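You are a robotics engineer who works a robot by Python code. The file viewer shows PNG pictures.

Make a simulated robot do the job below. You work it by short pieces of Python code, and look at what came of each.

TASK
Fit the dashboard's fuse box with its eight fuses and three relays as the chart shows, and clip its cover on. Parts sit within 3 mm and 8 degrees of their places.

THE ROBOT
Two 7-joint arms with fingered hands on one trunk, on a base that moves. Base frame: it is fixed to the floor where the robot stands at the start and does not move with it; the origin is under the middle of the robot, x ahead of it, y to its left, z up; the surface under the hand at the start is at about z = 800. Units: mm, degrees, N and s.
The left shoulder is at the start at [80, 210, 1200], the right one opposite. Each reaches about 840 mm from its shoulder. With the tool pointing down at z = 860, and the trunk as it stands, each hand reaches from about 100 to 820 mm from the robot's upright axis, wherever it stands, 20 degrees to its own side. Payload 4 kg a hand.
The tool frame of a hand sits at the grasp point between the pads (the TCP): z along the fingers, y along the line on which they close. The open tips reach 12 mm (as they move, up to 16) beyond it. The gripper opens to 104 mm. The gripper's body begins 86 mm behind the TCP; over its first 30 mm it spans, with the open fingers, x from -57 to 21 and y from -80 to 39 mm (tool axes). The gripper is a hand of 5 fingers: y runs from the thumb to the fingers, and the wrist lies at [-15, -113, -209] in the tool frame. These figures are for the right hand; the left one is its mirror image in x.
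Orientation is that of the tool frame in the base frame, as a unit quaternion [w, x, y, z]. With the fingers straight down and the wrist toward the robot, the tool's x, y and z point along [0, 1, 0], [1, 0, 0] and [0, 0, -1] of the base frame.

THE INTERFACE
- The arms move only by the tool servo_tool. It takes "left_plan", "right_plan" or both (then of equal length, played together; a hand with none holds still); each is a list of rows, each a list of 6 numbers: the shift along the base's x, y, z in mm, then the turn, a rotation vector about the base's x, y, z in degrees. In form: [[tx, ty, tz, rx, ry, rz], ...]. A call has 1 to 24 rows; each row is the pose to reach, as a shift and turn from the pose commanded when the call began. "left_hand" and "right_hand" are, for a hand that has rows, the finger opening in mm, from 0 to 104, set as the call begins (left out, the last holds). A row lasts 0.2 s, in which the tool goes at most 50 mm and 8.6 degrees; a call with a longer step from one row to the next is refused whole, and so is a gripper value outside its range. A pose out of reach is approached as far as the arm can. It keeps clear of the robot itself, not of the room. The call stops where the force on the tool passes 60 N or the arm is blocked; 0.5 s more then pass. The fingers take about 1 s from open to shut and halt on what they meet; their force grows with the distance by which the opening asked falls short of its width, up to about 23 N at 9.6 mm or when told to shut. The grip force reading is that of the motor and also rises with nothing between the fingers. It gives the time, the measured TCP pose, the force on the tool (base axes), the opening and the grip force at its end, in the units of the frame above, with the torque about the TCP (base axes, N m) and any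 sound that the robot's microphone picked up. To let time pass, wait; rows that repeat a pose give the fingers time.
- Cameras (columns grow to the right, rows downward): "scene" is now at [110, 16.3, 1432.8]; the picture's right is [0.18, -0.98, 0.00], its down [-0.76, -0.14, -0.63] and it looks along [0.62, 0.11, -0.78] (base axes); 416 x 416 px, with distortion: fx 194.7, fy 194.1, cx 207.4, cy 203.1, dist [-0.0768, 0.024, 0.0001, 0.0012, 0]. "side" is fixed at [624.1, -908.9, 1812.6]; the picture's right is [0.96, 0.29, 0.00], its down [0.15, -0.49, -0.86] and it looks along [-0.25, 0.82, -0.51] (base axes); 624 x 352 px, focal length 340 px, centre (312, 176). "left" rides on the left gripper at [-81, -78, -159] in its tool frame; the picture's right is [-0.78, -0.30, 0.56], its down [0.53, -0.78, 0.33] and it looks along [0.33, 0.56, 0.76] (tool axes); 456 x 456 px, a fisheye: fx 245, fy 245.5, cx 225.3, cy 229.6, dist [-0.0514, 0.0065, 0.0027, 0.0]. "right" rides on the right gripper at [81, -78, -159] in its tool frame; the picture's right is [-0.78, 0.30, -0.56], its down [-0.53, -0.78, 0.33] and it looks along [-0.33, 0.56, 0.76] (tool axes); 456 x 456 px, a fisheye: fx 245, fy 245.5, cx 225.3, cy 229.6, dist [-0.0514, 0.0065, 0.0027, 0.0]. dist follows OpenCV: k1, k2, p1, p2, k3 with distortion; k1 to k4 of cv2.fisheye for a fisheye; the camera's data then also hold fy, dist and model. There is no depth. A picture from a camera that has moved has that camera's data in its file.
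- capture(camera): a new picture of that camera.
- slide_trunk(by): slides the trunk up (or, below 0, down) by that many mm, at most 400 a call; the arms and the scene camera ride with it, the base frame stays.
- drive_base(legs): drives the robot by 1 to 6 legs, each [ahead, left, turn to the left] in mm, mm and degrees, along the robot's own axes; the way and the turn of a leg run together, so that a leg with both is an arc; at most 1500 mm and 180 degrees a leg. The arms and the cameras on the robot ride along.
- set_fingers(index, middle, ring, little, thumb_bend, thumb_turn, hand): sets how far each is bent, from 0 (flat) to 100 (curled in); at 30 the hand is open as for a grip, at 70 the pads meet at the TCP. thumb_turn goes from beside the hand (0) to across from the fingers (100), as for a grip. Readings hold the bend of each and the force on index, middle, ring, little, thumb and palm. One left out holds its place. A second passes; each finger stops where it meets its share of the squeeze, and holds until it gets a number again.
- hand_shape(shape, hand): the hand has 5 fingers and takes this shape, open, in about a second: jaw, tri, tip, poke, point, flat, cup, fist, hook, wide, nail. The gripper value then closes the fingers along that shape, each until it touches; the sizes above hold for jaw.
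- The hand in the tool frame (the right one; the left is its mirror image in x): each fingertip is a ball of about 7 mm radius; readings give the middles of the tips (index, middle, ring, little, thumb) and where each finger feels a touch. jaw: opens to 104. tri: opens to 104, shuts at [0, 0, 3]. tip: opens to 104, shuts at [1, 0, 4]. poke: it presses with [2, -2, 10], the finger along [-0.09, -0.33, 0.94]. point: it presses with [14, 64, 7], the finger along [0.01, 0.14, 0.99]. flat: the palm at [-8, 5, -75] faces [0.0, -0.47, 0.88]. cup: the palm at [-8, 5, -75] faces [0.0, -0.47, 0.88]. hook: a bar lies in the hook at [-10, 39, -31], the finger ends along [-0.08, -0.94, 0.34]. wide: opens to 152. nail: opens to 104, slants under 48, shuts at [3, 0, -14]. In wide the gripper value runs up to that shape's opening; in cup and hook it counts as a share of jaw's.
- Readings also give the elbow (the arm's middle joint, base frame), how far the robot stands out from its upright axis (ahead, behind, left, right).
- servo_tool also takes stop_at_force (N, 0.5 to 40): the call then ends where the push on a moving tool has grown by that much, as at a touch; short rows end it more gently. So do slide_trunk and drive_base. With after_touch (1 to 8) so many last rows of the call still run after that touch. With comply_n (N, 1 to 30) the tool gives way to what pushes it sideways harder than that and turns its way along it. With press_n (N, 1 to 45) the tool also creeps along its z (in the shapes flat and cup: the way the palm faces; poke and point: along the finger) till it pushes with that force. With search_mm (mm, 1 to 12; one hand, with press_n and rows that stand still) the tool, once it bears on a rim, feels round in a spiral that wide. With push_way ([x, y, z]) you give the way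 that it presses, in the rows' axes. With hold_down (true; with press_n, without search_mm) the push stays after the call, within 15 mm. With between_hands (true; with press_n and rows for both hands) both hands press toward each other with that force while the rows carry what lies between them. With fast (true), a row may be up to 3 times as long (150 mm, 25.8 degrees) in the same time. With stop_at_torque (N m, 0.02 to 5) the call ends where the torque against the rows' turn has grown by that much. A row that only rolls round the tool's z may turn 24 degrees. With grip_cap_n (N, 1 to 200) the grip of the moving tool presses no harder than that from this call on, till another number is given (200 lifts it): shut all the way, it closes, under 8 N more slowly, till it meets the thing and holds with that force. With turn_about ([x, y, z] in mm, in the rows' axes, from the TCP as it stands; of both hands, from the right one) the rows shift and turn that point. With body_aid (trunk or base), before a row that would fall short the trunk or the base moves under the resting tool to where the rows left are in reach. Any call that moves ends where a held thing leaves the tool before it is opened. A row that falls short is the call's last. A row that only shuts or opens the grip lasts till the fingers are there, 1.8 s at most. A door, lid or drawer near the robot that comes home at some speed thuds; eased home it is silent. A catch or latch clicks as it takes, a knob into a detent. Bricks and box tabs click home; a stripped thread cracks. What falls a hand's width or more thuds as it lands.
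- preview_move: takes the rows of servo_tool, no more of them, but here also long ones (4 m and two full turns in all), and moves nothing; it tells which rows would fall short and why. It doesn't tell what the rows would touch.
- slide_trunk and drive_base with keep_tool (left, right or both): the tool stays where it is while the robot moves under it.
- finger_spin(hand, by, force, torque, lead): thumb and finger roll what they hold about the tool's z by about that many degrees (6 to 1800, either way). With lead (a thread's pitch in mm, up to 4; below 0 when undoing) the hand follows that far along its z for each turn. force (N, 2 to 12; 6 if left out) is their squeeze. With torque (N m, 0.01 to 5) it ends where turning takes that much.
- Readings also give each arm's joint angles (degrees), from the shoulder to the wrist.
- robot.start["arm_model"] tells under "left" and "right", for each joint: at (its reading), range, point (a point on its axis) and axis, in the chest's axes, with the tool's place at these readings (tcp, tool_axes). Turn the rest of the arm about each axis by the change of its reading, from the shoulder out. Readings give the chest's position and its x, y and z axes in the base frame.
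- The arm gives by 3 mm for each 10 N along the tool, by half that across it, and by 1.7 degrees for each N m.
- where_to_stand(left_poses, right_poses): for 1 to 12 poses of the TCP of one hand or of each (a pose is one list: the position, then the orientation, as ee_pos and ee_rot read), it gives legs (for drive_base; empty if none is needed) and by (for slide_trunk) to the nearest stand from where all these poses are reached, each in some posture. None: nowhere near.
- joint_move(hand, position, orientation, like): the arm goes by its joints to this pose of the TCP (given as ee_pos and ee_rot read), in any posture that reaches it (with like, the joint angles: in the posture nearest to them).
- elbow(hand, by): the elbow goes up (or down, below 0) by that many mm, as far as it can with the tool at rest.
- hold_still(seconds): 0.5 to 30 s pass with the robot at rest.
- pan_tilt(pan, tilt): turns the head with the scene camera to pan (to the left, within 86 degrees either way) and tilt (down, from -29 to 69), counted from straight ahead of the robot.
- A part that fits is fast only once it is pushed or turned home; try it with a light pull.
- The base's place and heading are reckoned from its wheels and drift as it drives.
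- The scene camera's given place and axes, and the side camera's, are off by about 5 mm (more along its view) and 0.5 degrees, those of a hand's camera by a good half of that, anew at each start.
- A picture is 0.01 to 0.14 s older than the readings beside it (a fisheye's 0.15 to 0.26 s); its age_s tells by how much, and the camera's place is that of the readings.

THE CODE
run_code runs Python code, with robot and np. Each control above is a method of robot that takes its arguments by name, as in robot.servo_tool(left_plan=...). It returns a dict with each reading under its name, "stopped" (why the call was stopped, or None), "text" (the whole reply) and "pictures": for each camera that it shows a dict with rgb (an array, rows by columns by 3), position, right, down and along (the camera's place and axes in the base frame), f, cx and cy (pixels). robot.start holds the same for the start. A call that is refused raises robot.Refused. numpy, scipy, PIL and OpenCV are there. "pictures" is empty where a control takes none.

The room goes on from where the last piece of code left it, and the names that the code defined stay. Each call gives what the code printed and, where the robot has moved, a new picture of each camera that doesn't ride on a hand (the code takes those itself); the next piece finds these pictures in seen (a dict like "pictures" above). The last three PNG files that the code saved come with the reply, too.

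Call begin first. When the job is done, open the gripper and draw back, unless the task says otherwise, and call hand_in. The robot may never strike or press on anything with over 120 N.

Request:
begin()

```text
The code runs in /workdir/runs/start0.
t: 0.0
left_ee_pos: [311.1, 329.6, 1030.6]
left_ee_rot: [0.0, 0.708, 0.707, -0.001]
left_force: [1.0, -0.4, 0.7]
left_moment: [0.01, 0.01, 0.0]
left_gripper_width: 103.6
left_finger_force: 0.1
left_shape: jaw
left_bend: [30.0, 30.0, 30.0, 30.0, 30.0, 97.0]
left_finger forces: [0.0, 0.0, 0.1, 0.1, 0.1, 0.1]
left_fingertips: [[-6.0, 58.3, 2.7], [11.0, 58.7, 4.3], [27.9, 59.6, -0.2], [43.2, 57.0, -18.9], [0.8, -58.9, 1.8]]
left_joint angles: [-75.3, -60.8, 120.1, 137.2, 74.9, -96.2, 18.1]
left_elbow: [-3.0, 453.4, 1042.3]
right_ee_pos: [561.5, 34.8, 1086.1]
right_ee_rot: [0.001, 0.707, 0.707, -0.001]
right_force: [-0.3, 0.2, 0.3]
right_moment: [0.03, 0.02, -0.02]
right_gripper_width: 103.6
right_finger_force: 0.0
right_shape: jaw
right_bend: [30.0, 30.0, 30.0, 30.0, 30.0, 97.0]
right_finger forces: [0.0, 0.0, 0.0, 0.0, 0.0, 0.1]
right_fingertips: [[5.6, 57.6, 2.9], [-10.6, 59.1, 3.8], [-28.6, 59.0, 1.2], [-43.2, 57.5, -19.4], [-0.3, -59.2, 2.4]]
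right_joint angles: [-12.2, 68.8, -31.8, 78.0, 10.5, -109.5, 40.1]
right_elbow: [348.8, -162.1, 1075.2]
trunk travel left (down, up): [-575.0, 265.0]
robot x, y, heading: [-0.7, 0.6, -0.1]
stands out: [637.0, 270.0, 524.0, 285.0]
chest position: [1.8, 2.0, 1199.5]
chest axes: [[1.0, 0.0, -0.0021], [0.0, 1.0, -0.0013], [0.0021, 0.0013, 1.0]]
head pan, tilt: [10.6, 50.9]
at 0 s; pictures: scene, side
```

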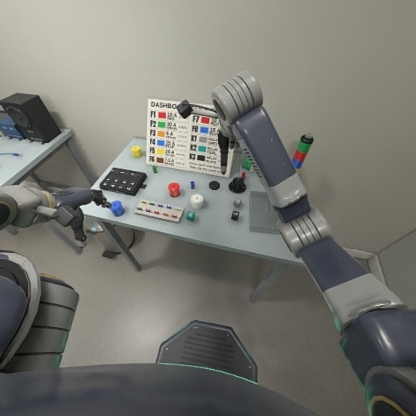

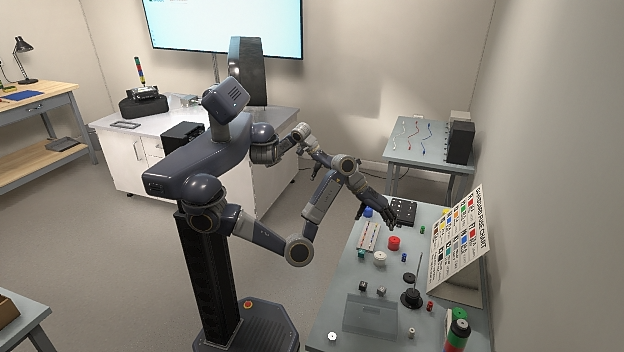

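```python
from PIL import Image
import cv2, json
def save(p,name,s=2):
    im=p['rgb'] if isinstance(p,dict) else p
    Image.fromarray(im).resize((int(im.shape[1]*s),int(im.shape[0]*s)),Image.LANCZOS).save(name)
print(robot.start.keys())
print({k:{kk:vv for kk,vv in v.items() if kk!='rgb'} for k,v in robot.start['pictures'].items()})
r=robot.capture(camera='right'); print(r['text']); 
pr=r['pictures']['right']; save(pr,'r.png')
l=robot.capture(camera='left'); pl=l['pictures']['left']; save(pl,'l.png')
save(robot.start['pictures']['scene']['rgb'][80:280,70:330],'s.png',5)
print({kk:vv for kk,vv in pr.items() if kk!='rgb'})
print(robot.start['arm_model'])
```

```text
dict_keys(['stopped', 'text', 't', 'left_ee_pos', 'left_ee_rot', 'left_force', 'left_moment', 'left_gripper_width', 'left_finger_force', 'left_shape', 'left_bend', 'left_finger forces', 'left_fingertips', 'left_joint angles', 'left_elbow', 'right_ee_pos', 'right_ee_rot', 'right_force', 'right_moment', 'right_gripper_width', 'right_finger_force', 'right_shape', 'right_bend', 'right_finger forces', 'right_fingertips', 'right_joint angles', 'right_elbow', 'trunk travel left (down, up)', 'robot x, y, heading', 'stands out', 'chest position', 'chest axes', 'head pan, tilt', 'pictures', 'arm_model'])
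{'scene': {'position': array([ 110. ,   16.3, 1432.8]), 'right': array([ 1.833e-01, -9.830e-01,  9.000e-04]), 'down': array([-0.7644, -0.1432, -0.6286]), 'along': array([ 0.6181,  0.1146, -0.7777]), 'f': 194.7, 'cx': 207.4, 'cy': 203.1, 'fy': 194.1, 'dist': array([-0.0768,  0.024 ,  0.0001,  0.0012,  0.    ]), 'model': 'radial', 'age_s': 0.024}, 'right': {'position': array([ 482.2,  115. , 1245.3]), 'right': array([ 0.2967, -0.7753,  0.5575]), 'down': array([-0.7776, -0.5351, -0.3303]), 'along': array([ 0.5545, -0.3355, -0.7616]), 'f': 245.0, 'cx': 225.3, 'cy': 229.6, 'fy': 245.5, 'dist': array([-0.0514,  0.0065,  0.0027,  0.    ]), 'model': 'fisheye', 'age_s': 0.238}, 'left': {'position': array([ 235.3,  249.3, 1192.9]), 'right': array([-0.2974, -0.7762, -0.5559]), 'down': array([-0.7771,  0.535 , -0.3315]), 'along': array([ 0.5548,  0.3334, -0.7623]), 'f': 245.0, 'cx': 225.3, 'cy': 229.6, 'fy': 245.5, 'dist': array([-0.0514,  0.0065,  0.0027,  0.    ]), 'model': 'fisheye', 'age_s': 0.209}, 'side': {'position': array([ 624.1, -908.9, 1812.6]), 'right': array([0.9574, 0.2888, 0.    ]), 'down': array([ 0.1485, -0.4923, -0.8577]), 'along': array([-0.2477,  0.8211, -0.5142]), 'f': 339.7, 'cx': 312.0, 'cy': 176.0, 'age_s': 0.062}}
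taken
{'position': array([ 482.2,  115. , 1245.3]), 'right': array([ 0.2967, -0.7753,  0.5575]), 'down': array([-0.7776, -0.5351, -0.3303]), 'along': array([ 0.5545, -0.3355, -0.7616]), 'f': 245.0, 'cx': 225.3, 'cy': 229.6, 'fy': 245.5, 'dist': array([-0.0514,  0.0065,  0.0027,  0.    ]), 'model': 'fisheye', 'age_s': 0.238}
{'left': {'at': [-75.26, -60.79, 120.15, 137.24, 74.88, -96.23, 18.14], 'range': [[-107.0, 107.0], [-66.0, 124.0], [-147.0, 147.0], [2.0, 147.0], [-164.0, 164.0], [-115.0, 115.0], [-172.0, 172.0]], 'point': [[77.4, 208.3, 70.5], [77.5, 208.4, 0.5], [57.6, 284.4, -43.3], [-4.2, 452.7, -154.5], [53.4, 404.8, -91.3], [193.5, 341.5, 42.7], [235.8, 341.5, -13.0]], 'axis': [[-0.0021, -0.0013, 1.0], [-0.9671, -0.2544, -0.0023], [0.221, -0.8448, 0.4874], [0.5946, -0.2794, -0.7539], [-0.6871, 0.3103, -0.6569], [-0.248, -0.9501, -0.1894], [-0.6043, -0.0011, 0.7968]], 'slides': [False, False, False, False, False, False, False], 'tcp': [307.7, 326.8, -166.2], 'tool_axes': [[-0.0001, 1.0, 0.0014], [1.0, 0.0001, 0.0031], [0.0031, 0.0014, -1.0]]}, 'right': {'at': [-12.21, 68.85, -31.76, 78.03, 10.5, -109.51, 40.13], 'range': [[-107.0, 107.0], [-66.0, 124.0], [-147.0, 147.0], [2.0, 147.0], [-164.0, 164.0], [-115.0, 115.0], [-172.0, 172.0]], 'point': [[77.4, -211.7, 70.0], [77.5, -211.6, 0.0], [159.6, -193.8, -32.3], [347.5, -163.8, -123.5], [366.1, -107.1, -45.8], [442.0, 16.7, 97.5], [484.3, 16.8, 41.8]], 'axis': [[0.0021, 0.0013, -1.0], [0.2115, -0.9774, -0.0009], [0.9123, 0.1977, -0.3587], [0.3644, -0.7915, 0.4906], [0.3721, 0.6067, 0.7025], [0.5139, -0.7649, 0.3884], [0.6043, 0.0014, -0.7967]], 'slides': [False, False, False, False, False, False, False], 'tcp': [556.1, 32.1, -111.3], 'tool_axes': [[-0.0004, 1.0, 0.0014], [1.0, 0.0004, 0.0031], [0.0031, 0.0014, -1.0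]]}}
at 0 s; pictures: r.png, l.png, s.png
```

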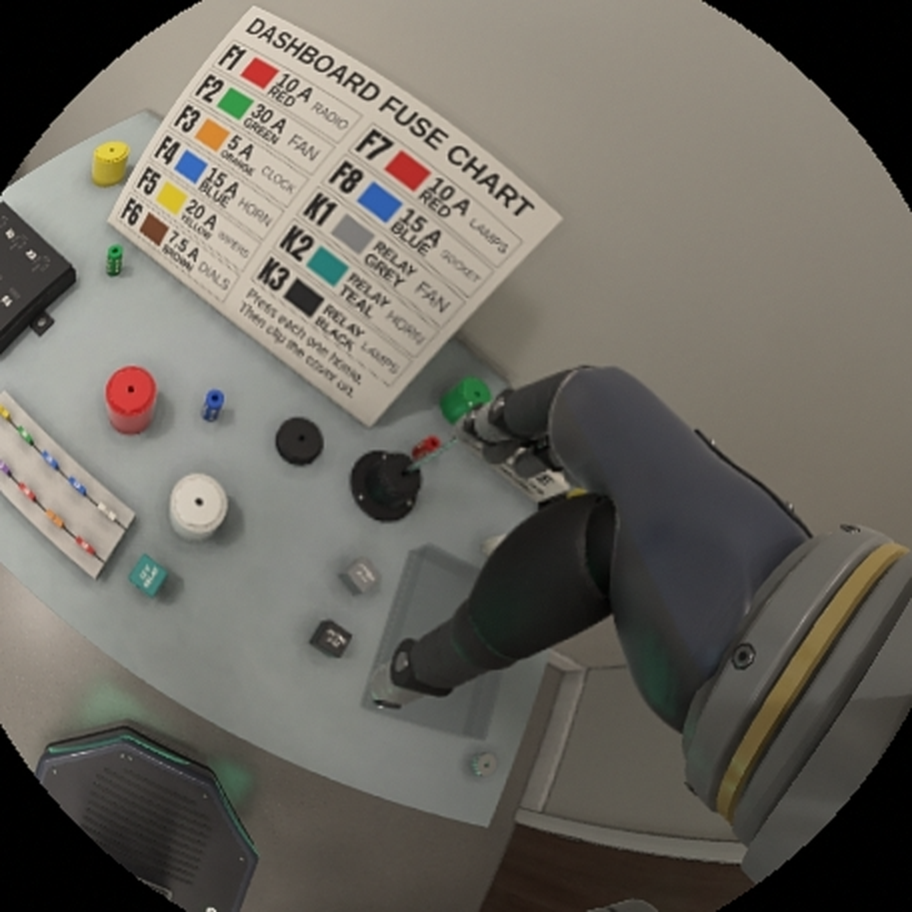

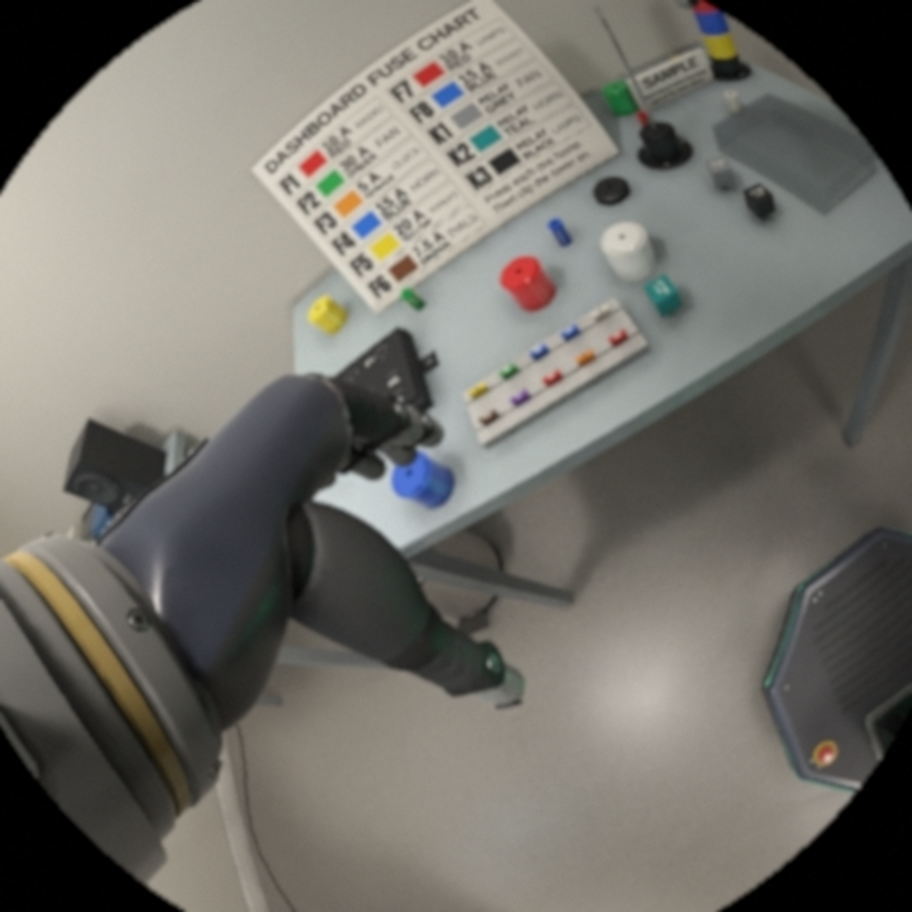

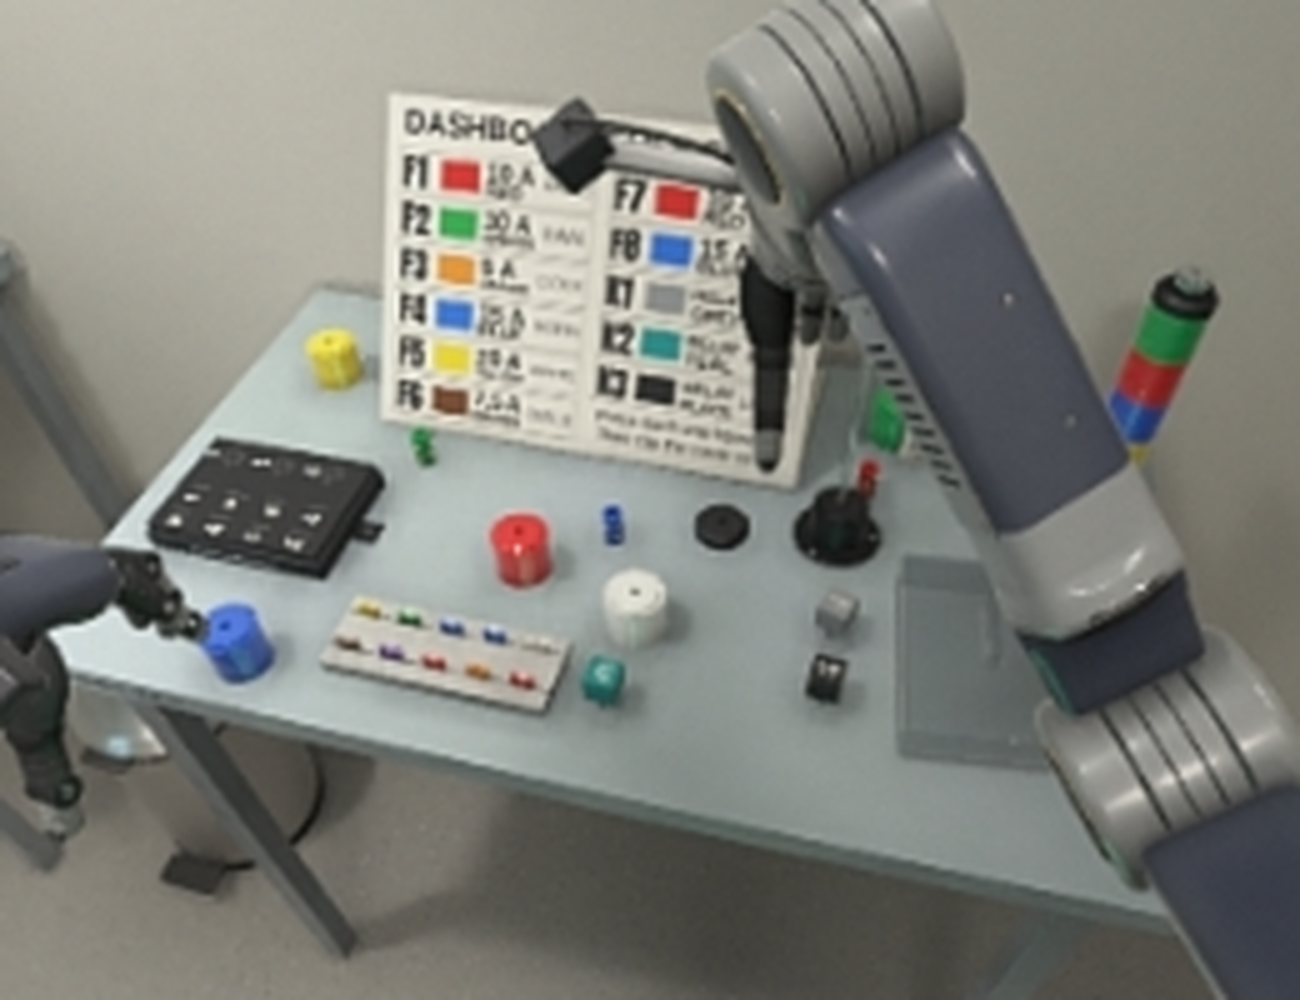

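```python
from scipy.spatial.transform import Rotation as Rot
import time
def camR(p): return np.array([p['right'],p['down'],p['along']],float)
def proj(p,P):
    P=np.atleast_2d(np.array(P,float)); c=(P-np.array(p['position']))@camR(p).T
    fx=p['f']; fy=p.get('fy',fx); m=p.get('model')
    if m=='fisheye':
        r=np.hypot(c[:,0],c[:,1]); th=np.arctan2(r,c[:,2]); k=p['dist']
        td=th*(1+k[0]*th**2+k[1]*th**4+k[2]*th**6+k[3]*th**8); s=td/np.maximum(r,1e-9)
        x=c[:,0]*s; y=c[:,1]*s
    else:
        x=c[:,0]/c[:,2]; y=c[:,1]/c[:,2]
        if m=='radial':
            k1,k2,p1,p2,k3=p['dist']; r2=x*x+y*y; f=1+k1*r2+k2*r2**2+k3*r2**3
            x,y=x*f+2*p1*x*y+p2*(r2+2*x*x), y*f+p1*(r2+2*y*y)+2*p2*x*y
    return np.stack([x*fx+p['cx'],y*fy+p['cy']],1)
def ray(p,uv):
    fx=p['f']; fy=p.get('fy',fx); m=p.get('model')
    x=(uv[0]-p['cx'])/fx; y=(uv[1]-p['cy'])/fy
    if m=='fisheye':
        td=np.hypot(x,y); th=td; k=p['dist']
        for i in range(30): th=td/(1+k[0]*th**2+k[1]*th**4+k[2]*th**6+k[3]*th**8)
        d=np.array([x/max(td,1e-9)*np.sin(th),y/max(td,1e-9)*np.sin(th),np.cos(th)])
    elif m=='radial':
        K=np.array([[fx,0,p['cx']],[0,fy,p['cy']],[0,0,1]])
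        q=cv2.undistortPoints(np.array([[uv]],float),K,np.array(p['dist']))[0,0]; d=np.array([q[0],q[1],1])
    else: d=np.array([x,y,1])
    d=d@camR(p); return d/np.linalg.norm(d)
def onz(p,uv,z):
    d=ray(p,uv); o=np.array(p['position']); return o+d*(z-o[2])/d[2]
def tri(obs):
    A=np.zeros((3,3)); b=np.zeros(3)
    for p,uv in obs:
        d=ray(p,uv); M=np.eye(3)-np.outer(d,d); A+=M; b+=M@np.array(p['position'])
    X=np.linalg.solve(A,b)
    return X,[np.round(proj(p,X)[0]-np.array(uv),2) for p,uv in obs]
def ortho(p,x0,x1,y0,y1,z,res=0.25,grid=None,gain=1.0,gamma=1.0):
    # picture: up=+x, left=+y
    xs=np.arange(x1,x0,-res); ys=np.arange(y1,y0,-res)
    X,Y=np.meshgrid(xs,ys,indexing='ij'); P=np.stack([X.ravel(),Y.ravel(),np.full(X.size,z)],1)
    uv=proj(p,P).reshape(X.shape+(2,)).astype(np.float32)
    im=cv2.remap(p['rgb'],uv[...,0],uv[...,1],cv2.INTER_CUBIC)
    if gain!=1 or gamma!=1: im=np.clip(255*(im/255.*gain)**gamma,0,255).astype(np.uint8)
    im=np.ascontiguousarray(im)
    if grid:
        for gx in np.arange(np.ceil(x0/grid)*grid,x1,grid):
            v=int(round((x1-gx)/res)); cv2.line(im,(0,v),(12,v),(255,255,0),1); cv2.putText(im,str(int(gx)),(14,v+4),0,0.4,(255,255,0),1)
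            for gy in np.arange(np.ceil(y0/grid)*grid,y1,grid):
                u=int(round((y1-gy)/res)); cv2.drawMarker(im,(u,v),(255,255,0),cv2.MARKER_CROSS,5,1)
        for gy in np.arange(np.ceil(y0/grid)*grid,y1,grid):
            u=int(round((y1-gy)/res)); cv2.line(im,(u,0),(u,12),(255,255,0),1); cv2.putText(im,str(int(gy)),(u-10,24),0,0.4,(255,255,0),1)
    return im
def sv(im,name): Image.fromarray(im).save(name)
ps=robot.start['pictures']['scene']; pside=robot.start['pictures']['side']
sv(ortho(ps,350,950,-450,650,800,res=1,grid=50),'a.png')
sv(ortho(pr,350,950,-450,650,800,res=1,grid=50),'b.png')
save(pside['rgb'][170:352,290:510],'c.png',5)
```

```text
at 0 s; pictures: a.png, b.png, c.png
```

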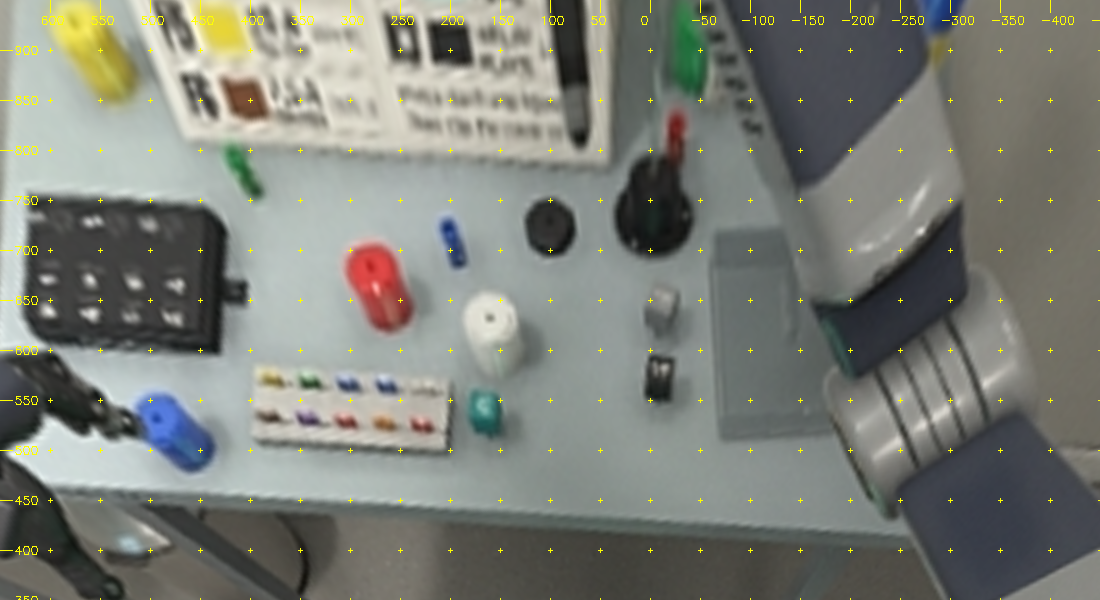

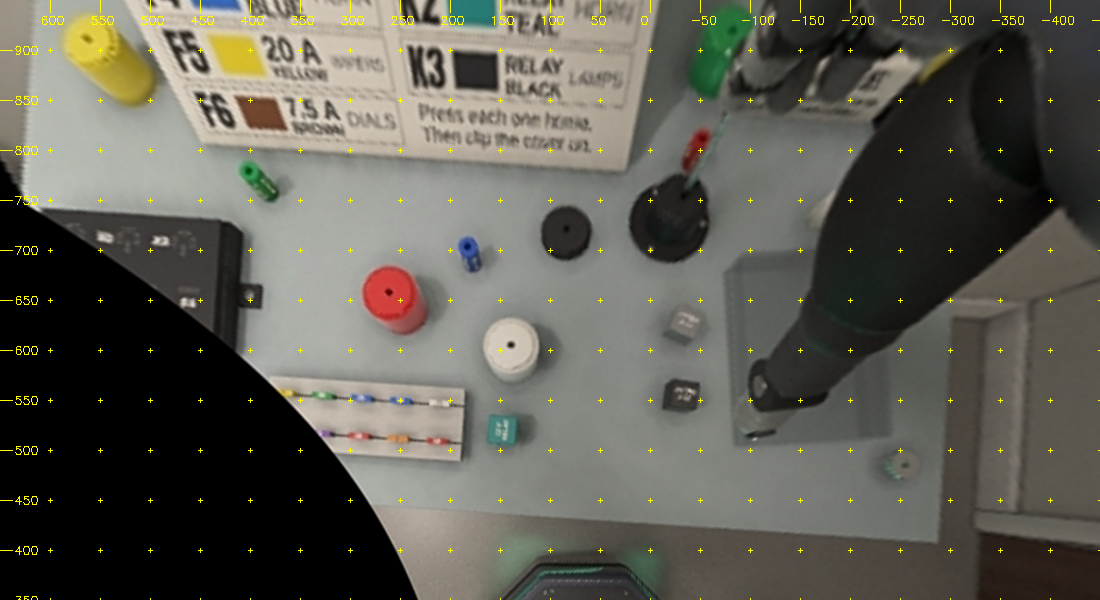

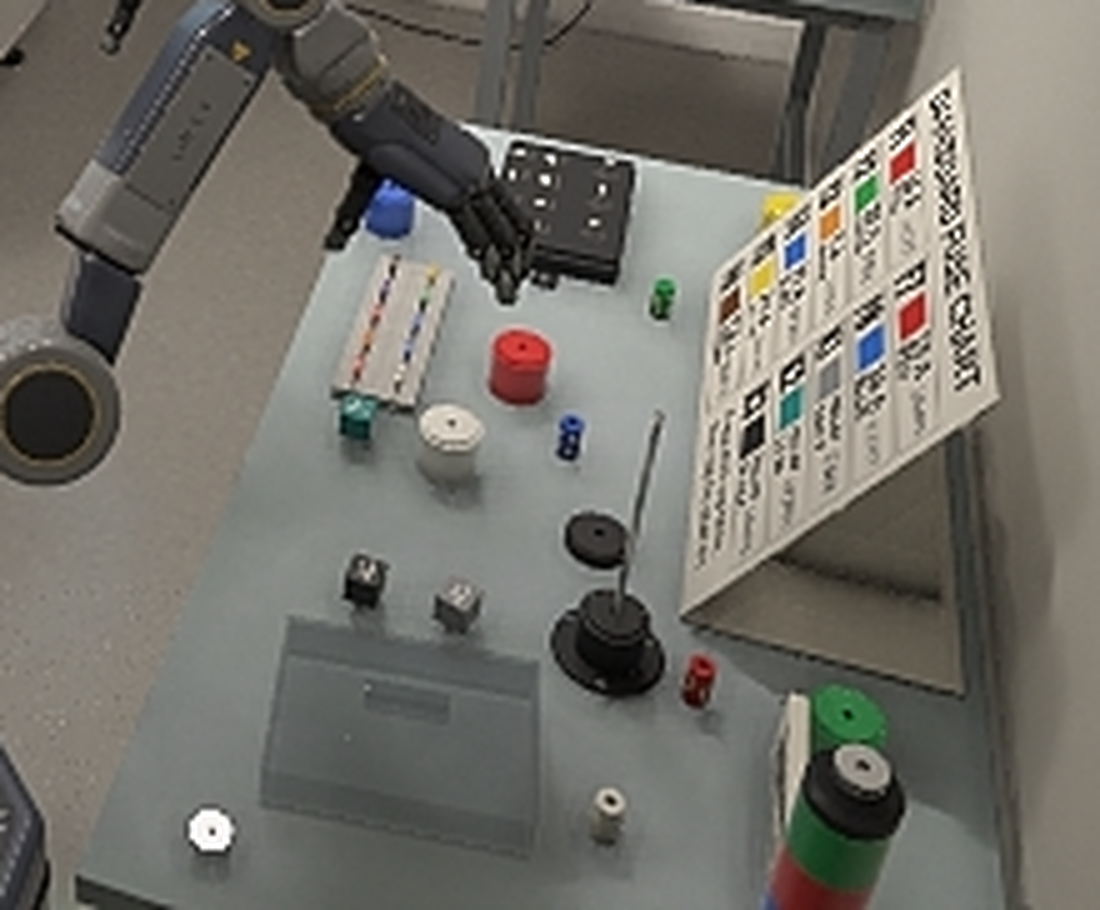

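```python
r=robot.pan_tilt(pan=60,tilt=55); print(r['text'])
p=robot.capture(camera='scene')['pictures']['scene']; save(p,'a.png',2.5)
sv(ortho(p,-400,1200,-200,1600,0,res=2,grid=200),'b.png')
sv(ortho(p,-400,1200,-200,1600,800,res=2,grid=200),'c.png')
```

```text
t: 1.6
left_ee_pos: [311.4, 329.4, 1030.8]
left_ee_rot: [0.0, 0.708, 0.707, -0.001]
left_force: [-0.3, 0.7, -0.2]
left_moment: [-0.01, 0.01, -0.02]
left_gripper_width: 103.6
left_finger_force: 0.2
left_shape: jaw
left_bend: [30.0, 30.0, 30.0, 30.0, 30.0, 97.0]
left_finger forces: [0.1, 0.1, 0.0, 0.1, 0.1, 0.1]
left_fingertips: [[-6.0, 58.3, 2.7], [11.0, 58.7, 4.3], [27.9, 59.6, -0.2], [43.2, 57.0, -18.9], [0.8, -58.9, 1.8]]
left_joint angles: [-75.4, -60.9, 120.2, 137.1, 74.9, -96.3, 18.3]
left_elbow: [-0.5, 451.7, 1043.9]
right_ee_pos: [561.9, 34.8, 1086.4]
right_ee_rot: [0.001, 0.707, 0.707, -0.001]
right_force: [-0.2, 1.0, -0.2]
right_moment: [-0.01, -0.01, 0.0]
right_gripper_width: 103.6
right_finger_force: 0.0
right_shape: jaw
right_bend: [30.0, 30.0, 30.0, 30.0, 30.0, 97.0]
right_finger forces: [0.0, 0.1, 0.1, 0.0, 0.0, 0.0]
right_fingertips: [[5.6, 57.6, 2.9], [-10.6, 59.1, 3.8], [-28.6, 59.0, 1.2], [-43.2, 57.5, -19.4], [-0.3, -59.2, 2.4]]
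right_joint angles: [-12.2, 69.0, -31.7, 77.8, 10.5, -109.5, 40.1]
right_elbow: [348.8, -162.1, 1075.2]
trunk travel left (down, up): [-575.0, 265.0]
robot x, y, heading: [-0.7, 0.6, -0.1]
stands out: [637.0, 270.0, 525.0, 285.0]
chest position: [1.7, 2.0, 1199.5]
chest axes: [[1.0, 0.0, -0.002], [0.0, 1.0, -0.0013], [0.002, 0.0013, 1.0]]
head pan, tilt: [60.1, 55.0]
at 2 s; pictures: scene, side, a.png, b.png, c.png
```

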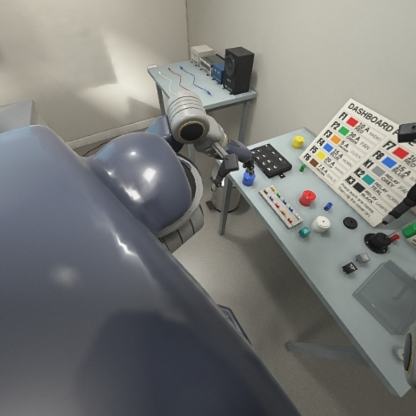

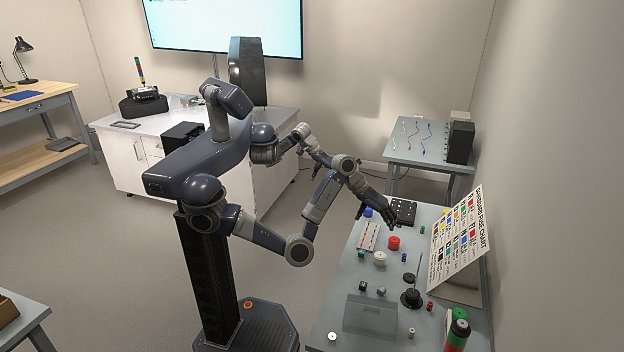

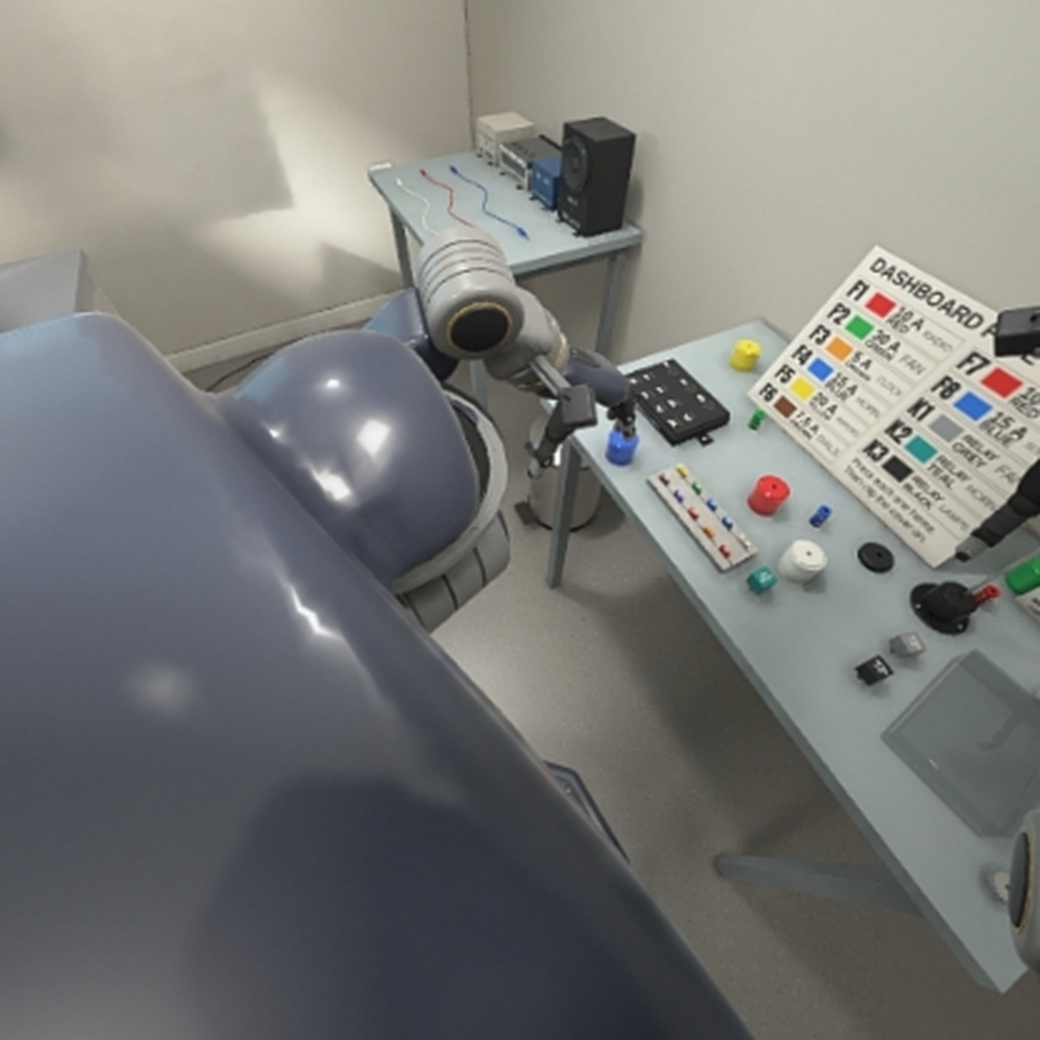

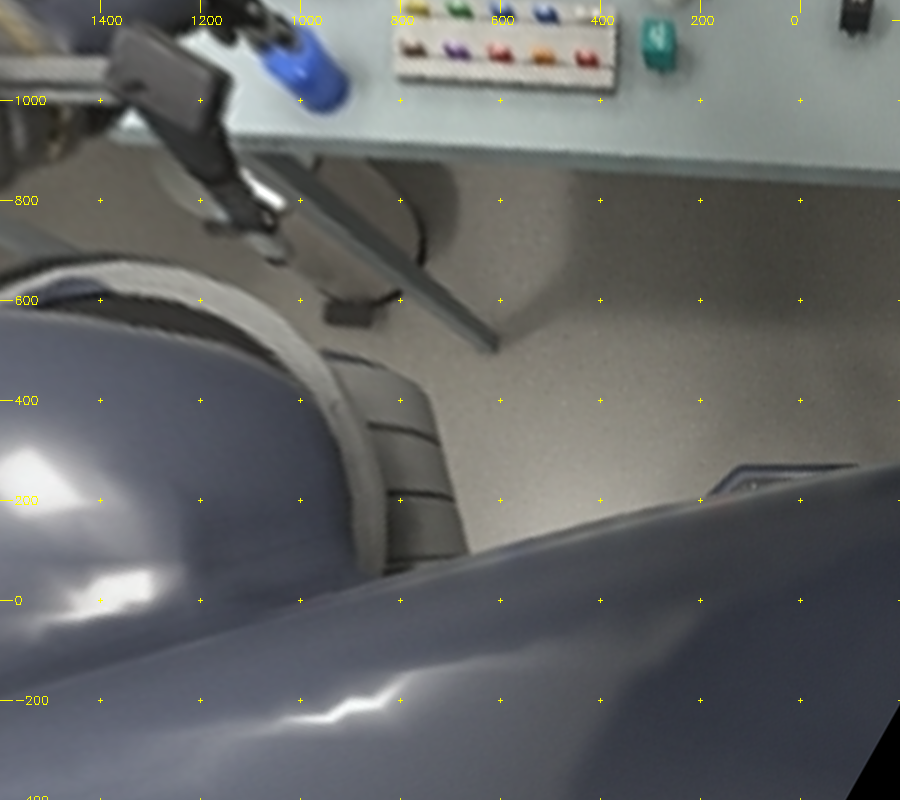

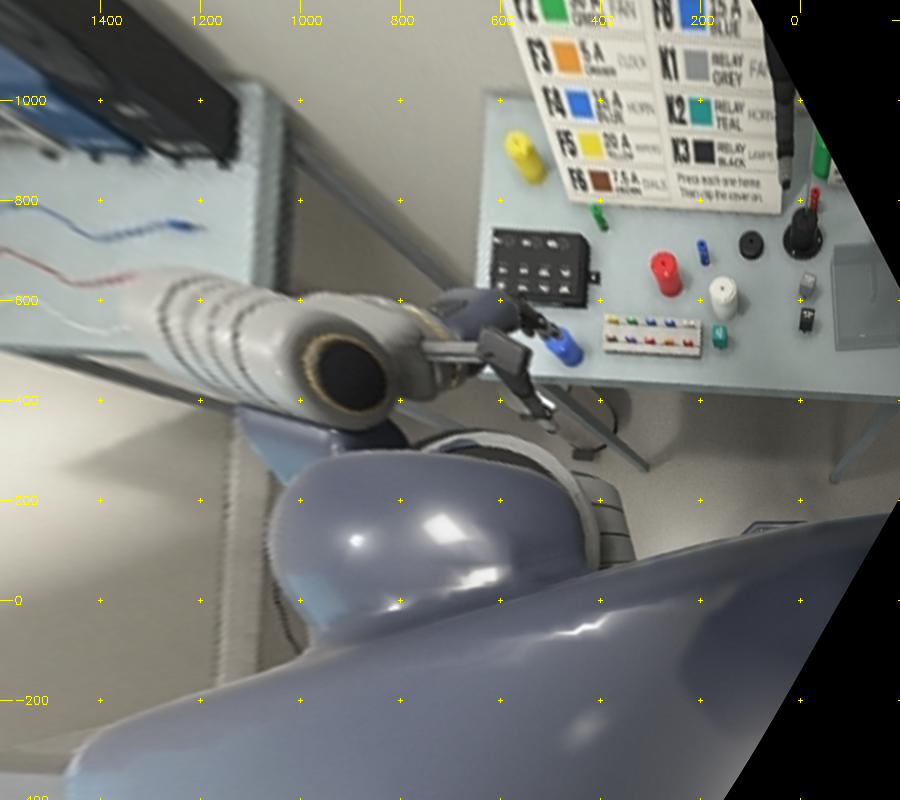

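```python
for uv in [(255,222),(298,178),(120,195),(243,228)]: print(uv,onz(pside,uv,0).round())
for uv in [(300,109),(245,144),(88,126)]: print(uv,onz(pside,uv,850).round())
save(pside['rgb'][80:260,80:340],'c.png',4)
print('rod',tri([(pside,(290+660/5,170+412/5)),(pl,(598/2,8/2))]))
```

```text
(255, 222) [-492. 1121.    0.]
(298, 178) [-375. 1906.    0.]
(120, 195) [-1893.  1123.     0.]
(243, 228) [-554. 1020.    0.]
(300, 109) [-243. 1624.  850.]
(245, 144) [-377.  891.  850.]
(88, 126) [-1611.   836.   850.]
rod (array([ 729.42557117,  -18.01187421, 1027.09362955]), [array([-0.33,  0.4 ]), array([-0.78, -0.27])])
at 2 s; pictures: c.png
```

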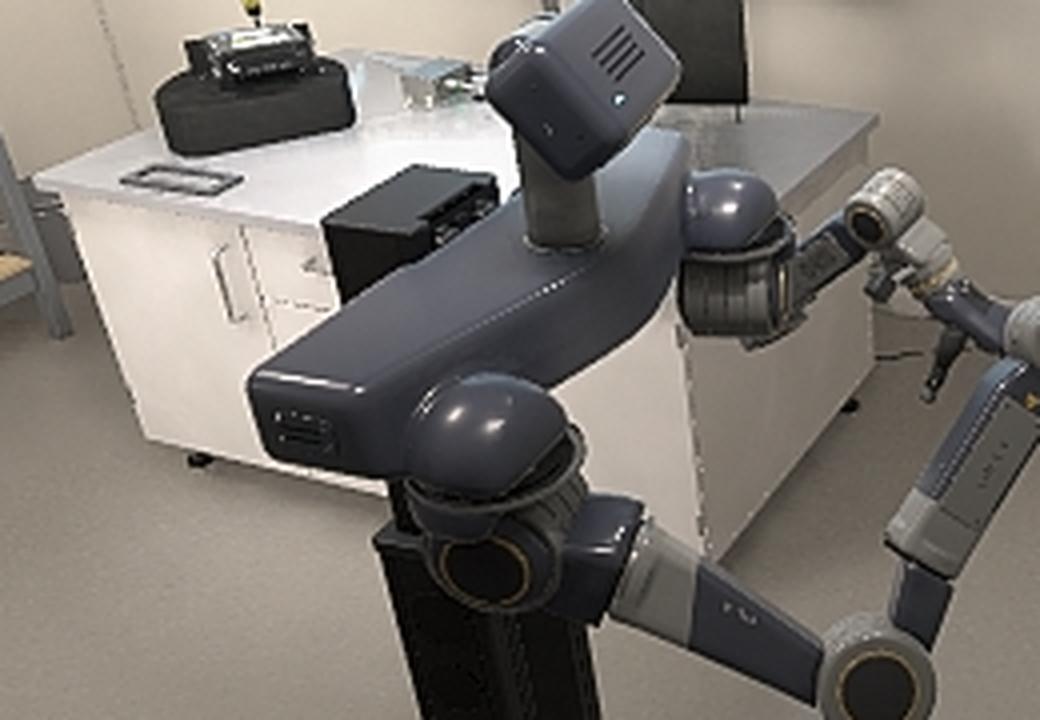

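```python
S={'r':robot.start}
def upd(r): S['r']=r; return r
def q2R(q): return Rot.from_quat([q[1],q[2],q[3],q[0]])
def R2q(R): q=R.as_quat(); return [q[3],q[0],q[1],q[2]]
def pose(h='right'): r=S['r']; return np.array(r[h+'_ee_pos'],float), q2R(r[h+'_ee_rot'])
R0=Rot.from_matrix(np.array([[0,1,0],[1,0,0],[0,0,-1]]).T)
def Rz(a): return Rot.from_euler('z',a,degrees=True)
def Rd(yaw=0,pitch=0,roll=0): return Rz(yaw)*Rot.from_euler('y',pitch,degrees=True)*Rot.from_euler('x',roll,degrees=True)*R0
def st(r=None,h='right'):
    r=r or S['r']; R=q2R(r[h+'_ee_rot']); e=(R*R0.inv()).as_euler('ZYX',degrees=True)
    extra=[l for l in r['text'].split('\n') if not any(l.startswith(k) for k in ('left_','right_','t:','trunk tr','robot x','stands','chest','head pan'))]
    print('t',r['t'],'pos',np.round(r[h+'_ee_pos'],1),'ypr',e.round(1),'F',r[h+'_force'],'w',r[h+'_gripper_width'],'ff',r[h+'_finger_force'],'stop',r['stopped'],extra if extra else '')
def rows_to(dp,drv,step=40,ang=7,nmin=1):
    n=max(nmin,int(np.ceil(np.linalg.norm(dp)/step)),int(np.ceil(np.linalg.norm(drv)/ang)))
    return [list(np.r_[dp,drv]*(i+1)/n) for i in range(n)]
def servo(rows,h='right',w=None,**kw):
    a={h+'_plan':[[float(x) for x in rw] for rw in rows]}
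    if w is not None: a[h+'_hand']=float(w)
    return upd(robot.servo_tool(**a,**kw))
def go(P=None,R=None,h='right',step=40,ang=7,w=None,quiet=False,**kw):
    p0,Rc=pose(h); P=p0 if P is None else np.array(P,float); R=Rc if R is None else R
    dp=P-p0; drv=(R*Rc.inv()).as_rotvec(degrees=True)
    rows=rows_to(dp,drv,step,ang)
    if len(rows)>23:
        k=23/len(rows); r=servo(rows[:23],h,w,**kw)
        if r['stopped']: st(r,h); return r
        return go(P,R,h,step,ang,w,quiet,**kw)
    r=servo(rows+[rows[-1]],h,w,**kw)
    if not quiet or r['stopped']: st(r,h)
    return r
def rel(d,rv=(0,0,0),h='right',step=40,ang=7,w=None,quiet=False,**kw):
    r=servo(rows_to(np.array(d,float),np.array(rv,float),step,ang),h,w,**kw)
    if not quiet or r['stopped']: st(r,h)
    return r
def cap(c='right'):
    p=robot.capture(camera=c)['pictures'][c]
    p['tcp'],p['R']=pose('left' if c=='left' else 'right'); return p
upd(robot.pan_tilt(pan=0,tilt=55))
r=go([430,-60,1086],Rd())
print(r['pictures'].keys())
r=upd(robot.drive_base(legs=[[0,480,0],[130,0,0]])); print(r['text'])
```

```text
t 5.6 pos [ 428.1  -60.  1085.7] ypr [ 0.2 -0.2  0.2] F [1.0, 0.4, -0.5] w 103.8 ff 0.1 stop None ["right joints allow a turn about the tool's z of: [50.0, -190.0]"]
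dict_keys([])
t: 10.2
left_ee_pos: [442.2, 811.9, 1032.2]
left_ee_rot: [0.0, 0.705, 0.709, -0.001]
left_force: [0.4, 0.1, 0.2]
left_moment: [-0.03, -0.03, 0.01]
left_gripper_width: 103.6
left_finger_force: 0.1
left_shape: jaw
left_bend: [30.0, 30.0, 30.0, 30.0, 30.0, 97.0]
left_finger forces: [0.0, 0.0, 0.0, 0.1, 0.0, 0.1]
left_fingertips: [[-6.0, 58.3, 2.7], [11.0, 58.7, 4.3], [27.9, 59.6, -0.2], [43.2, 57.0, -18.9], [0.8, -58.9, 1.8]]
left_joint angles: [-75.7, -61.6, 121.2, 136.9, 75.9, -96.6, 18.6]
left_elbow: [127.8, 939.9, 1044.8]
right_ee_pos: [560.2, 422.5, 1085.9]
right_ee_rot: [0.0, 0.704, 0.71, 0.0]
right_force: [0.4, 0.0, 0.0]
right_moment: [0.01, -0.01, 0.05]
right_gripper_width: 103.8
right_finger_force: 0.1
right_shape: jaw
right_bend: [30.0, 30.0, 30.0, 30.0, 30.0, 97.0]
right_finger forces: [0.1, 0.0, 0.1, 0.0, 0.0, 0.0]
right_fingertips: [[5.6, 57.6, 2.9], [-10.6, 59.1, 3.8], [-28.6, 59.0, 1.2], [-43.2, 57.5, -19.4], [-0.3, -59.2, 2.4]]
right_joint angles: [21.7, 82.7, -60.1, 115.6, 54.8, -115.4, 73.4]
right_elbow: [482.8, 146.8, 1146.5]
trunk travel left (down, up): [-571.0, 269.0]
robot x, y, heading: [130.3, 482.3, 0.5]
stands out: [504.0, 270.0, 526.0, 407.0]
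chest position: [133.9, 481.6, 1196.0]
chest axes: [[1.0, 0.0049, -0.0018], [-0.0049, 1.0, -0.0007], [0.0018, 0.0007, 1.0]]
head pan, tilt: [-0.1, 55.0]
at 10 s; pictures: scene, side
```

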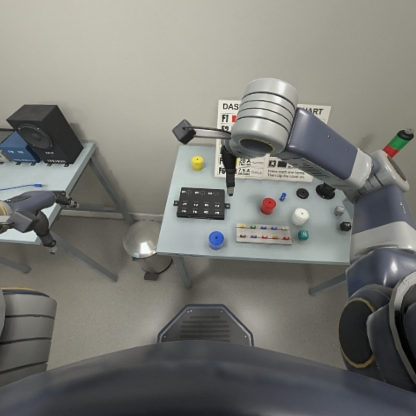

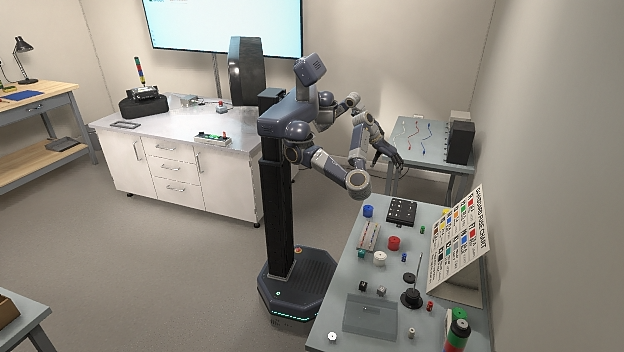

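```python
r=go([600,400,930],Rd())
print(r['right_joint angles'],r['right_elbow'],r['chest position'])
p1=cap(); save(p1,'a.png',2.2)
sv(ortho(p1,570,770,380,640,825,res=0.25,grid=20,gain=1.5,gamma=0.8),'b.png')
```

```text
t 11.6 pos [600.2 398.7 931.1] ypr [0.  0.2 0. ] F [-0.1, 0.4, 0.3] w 103.8 ff 0.0 stop None ["right joints allow a turn about the tool's z of: [110.0, -220.0]"]
[35.6, 73.0, -91.0, 112.7, 38.0, -86.5, 76.0] [433.9, 88.9, 1105.9] [134.7, 481.2, 1193.2]
at 12 s; pictures: scene, side, a.png, b.png
```

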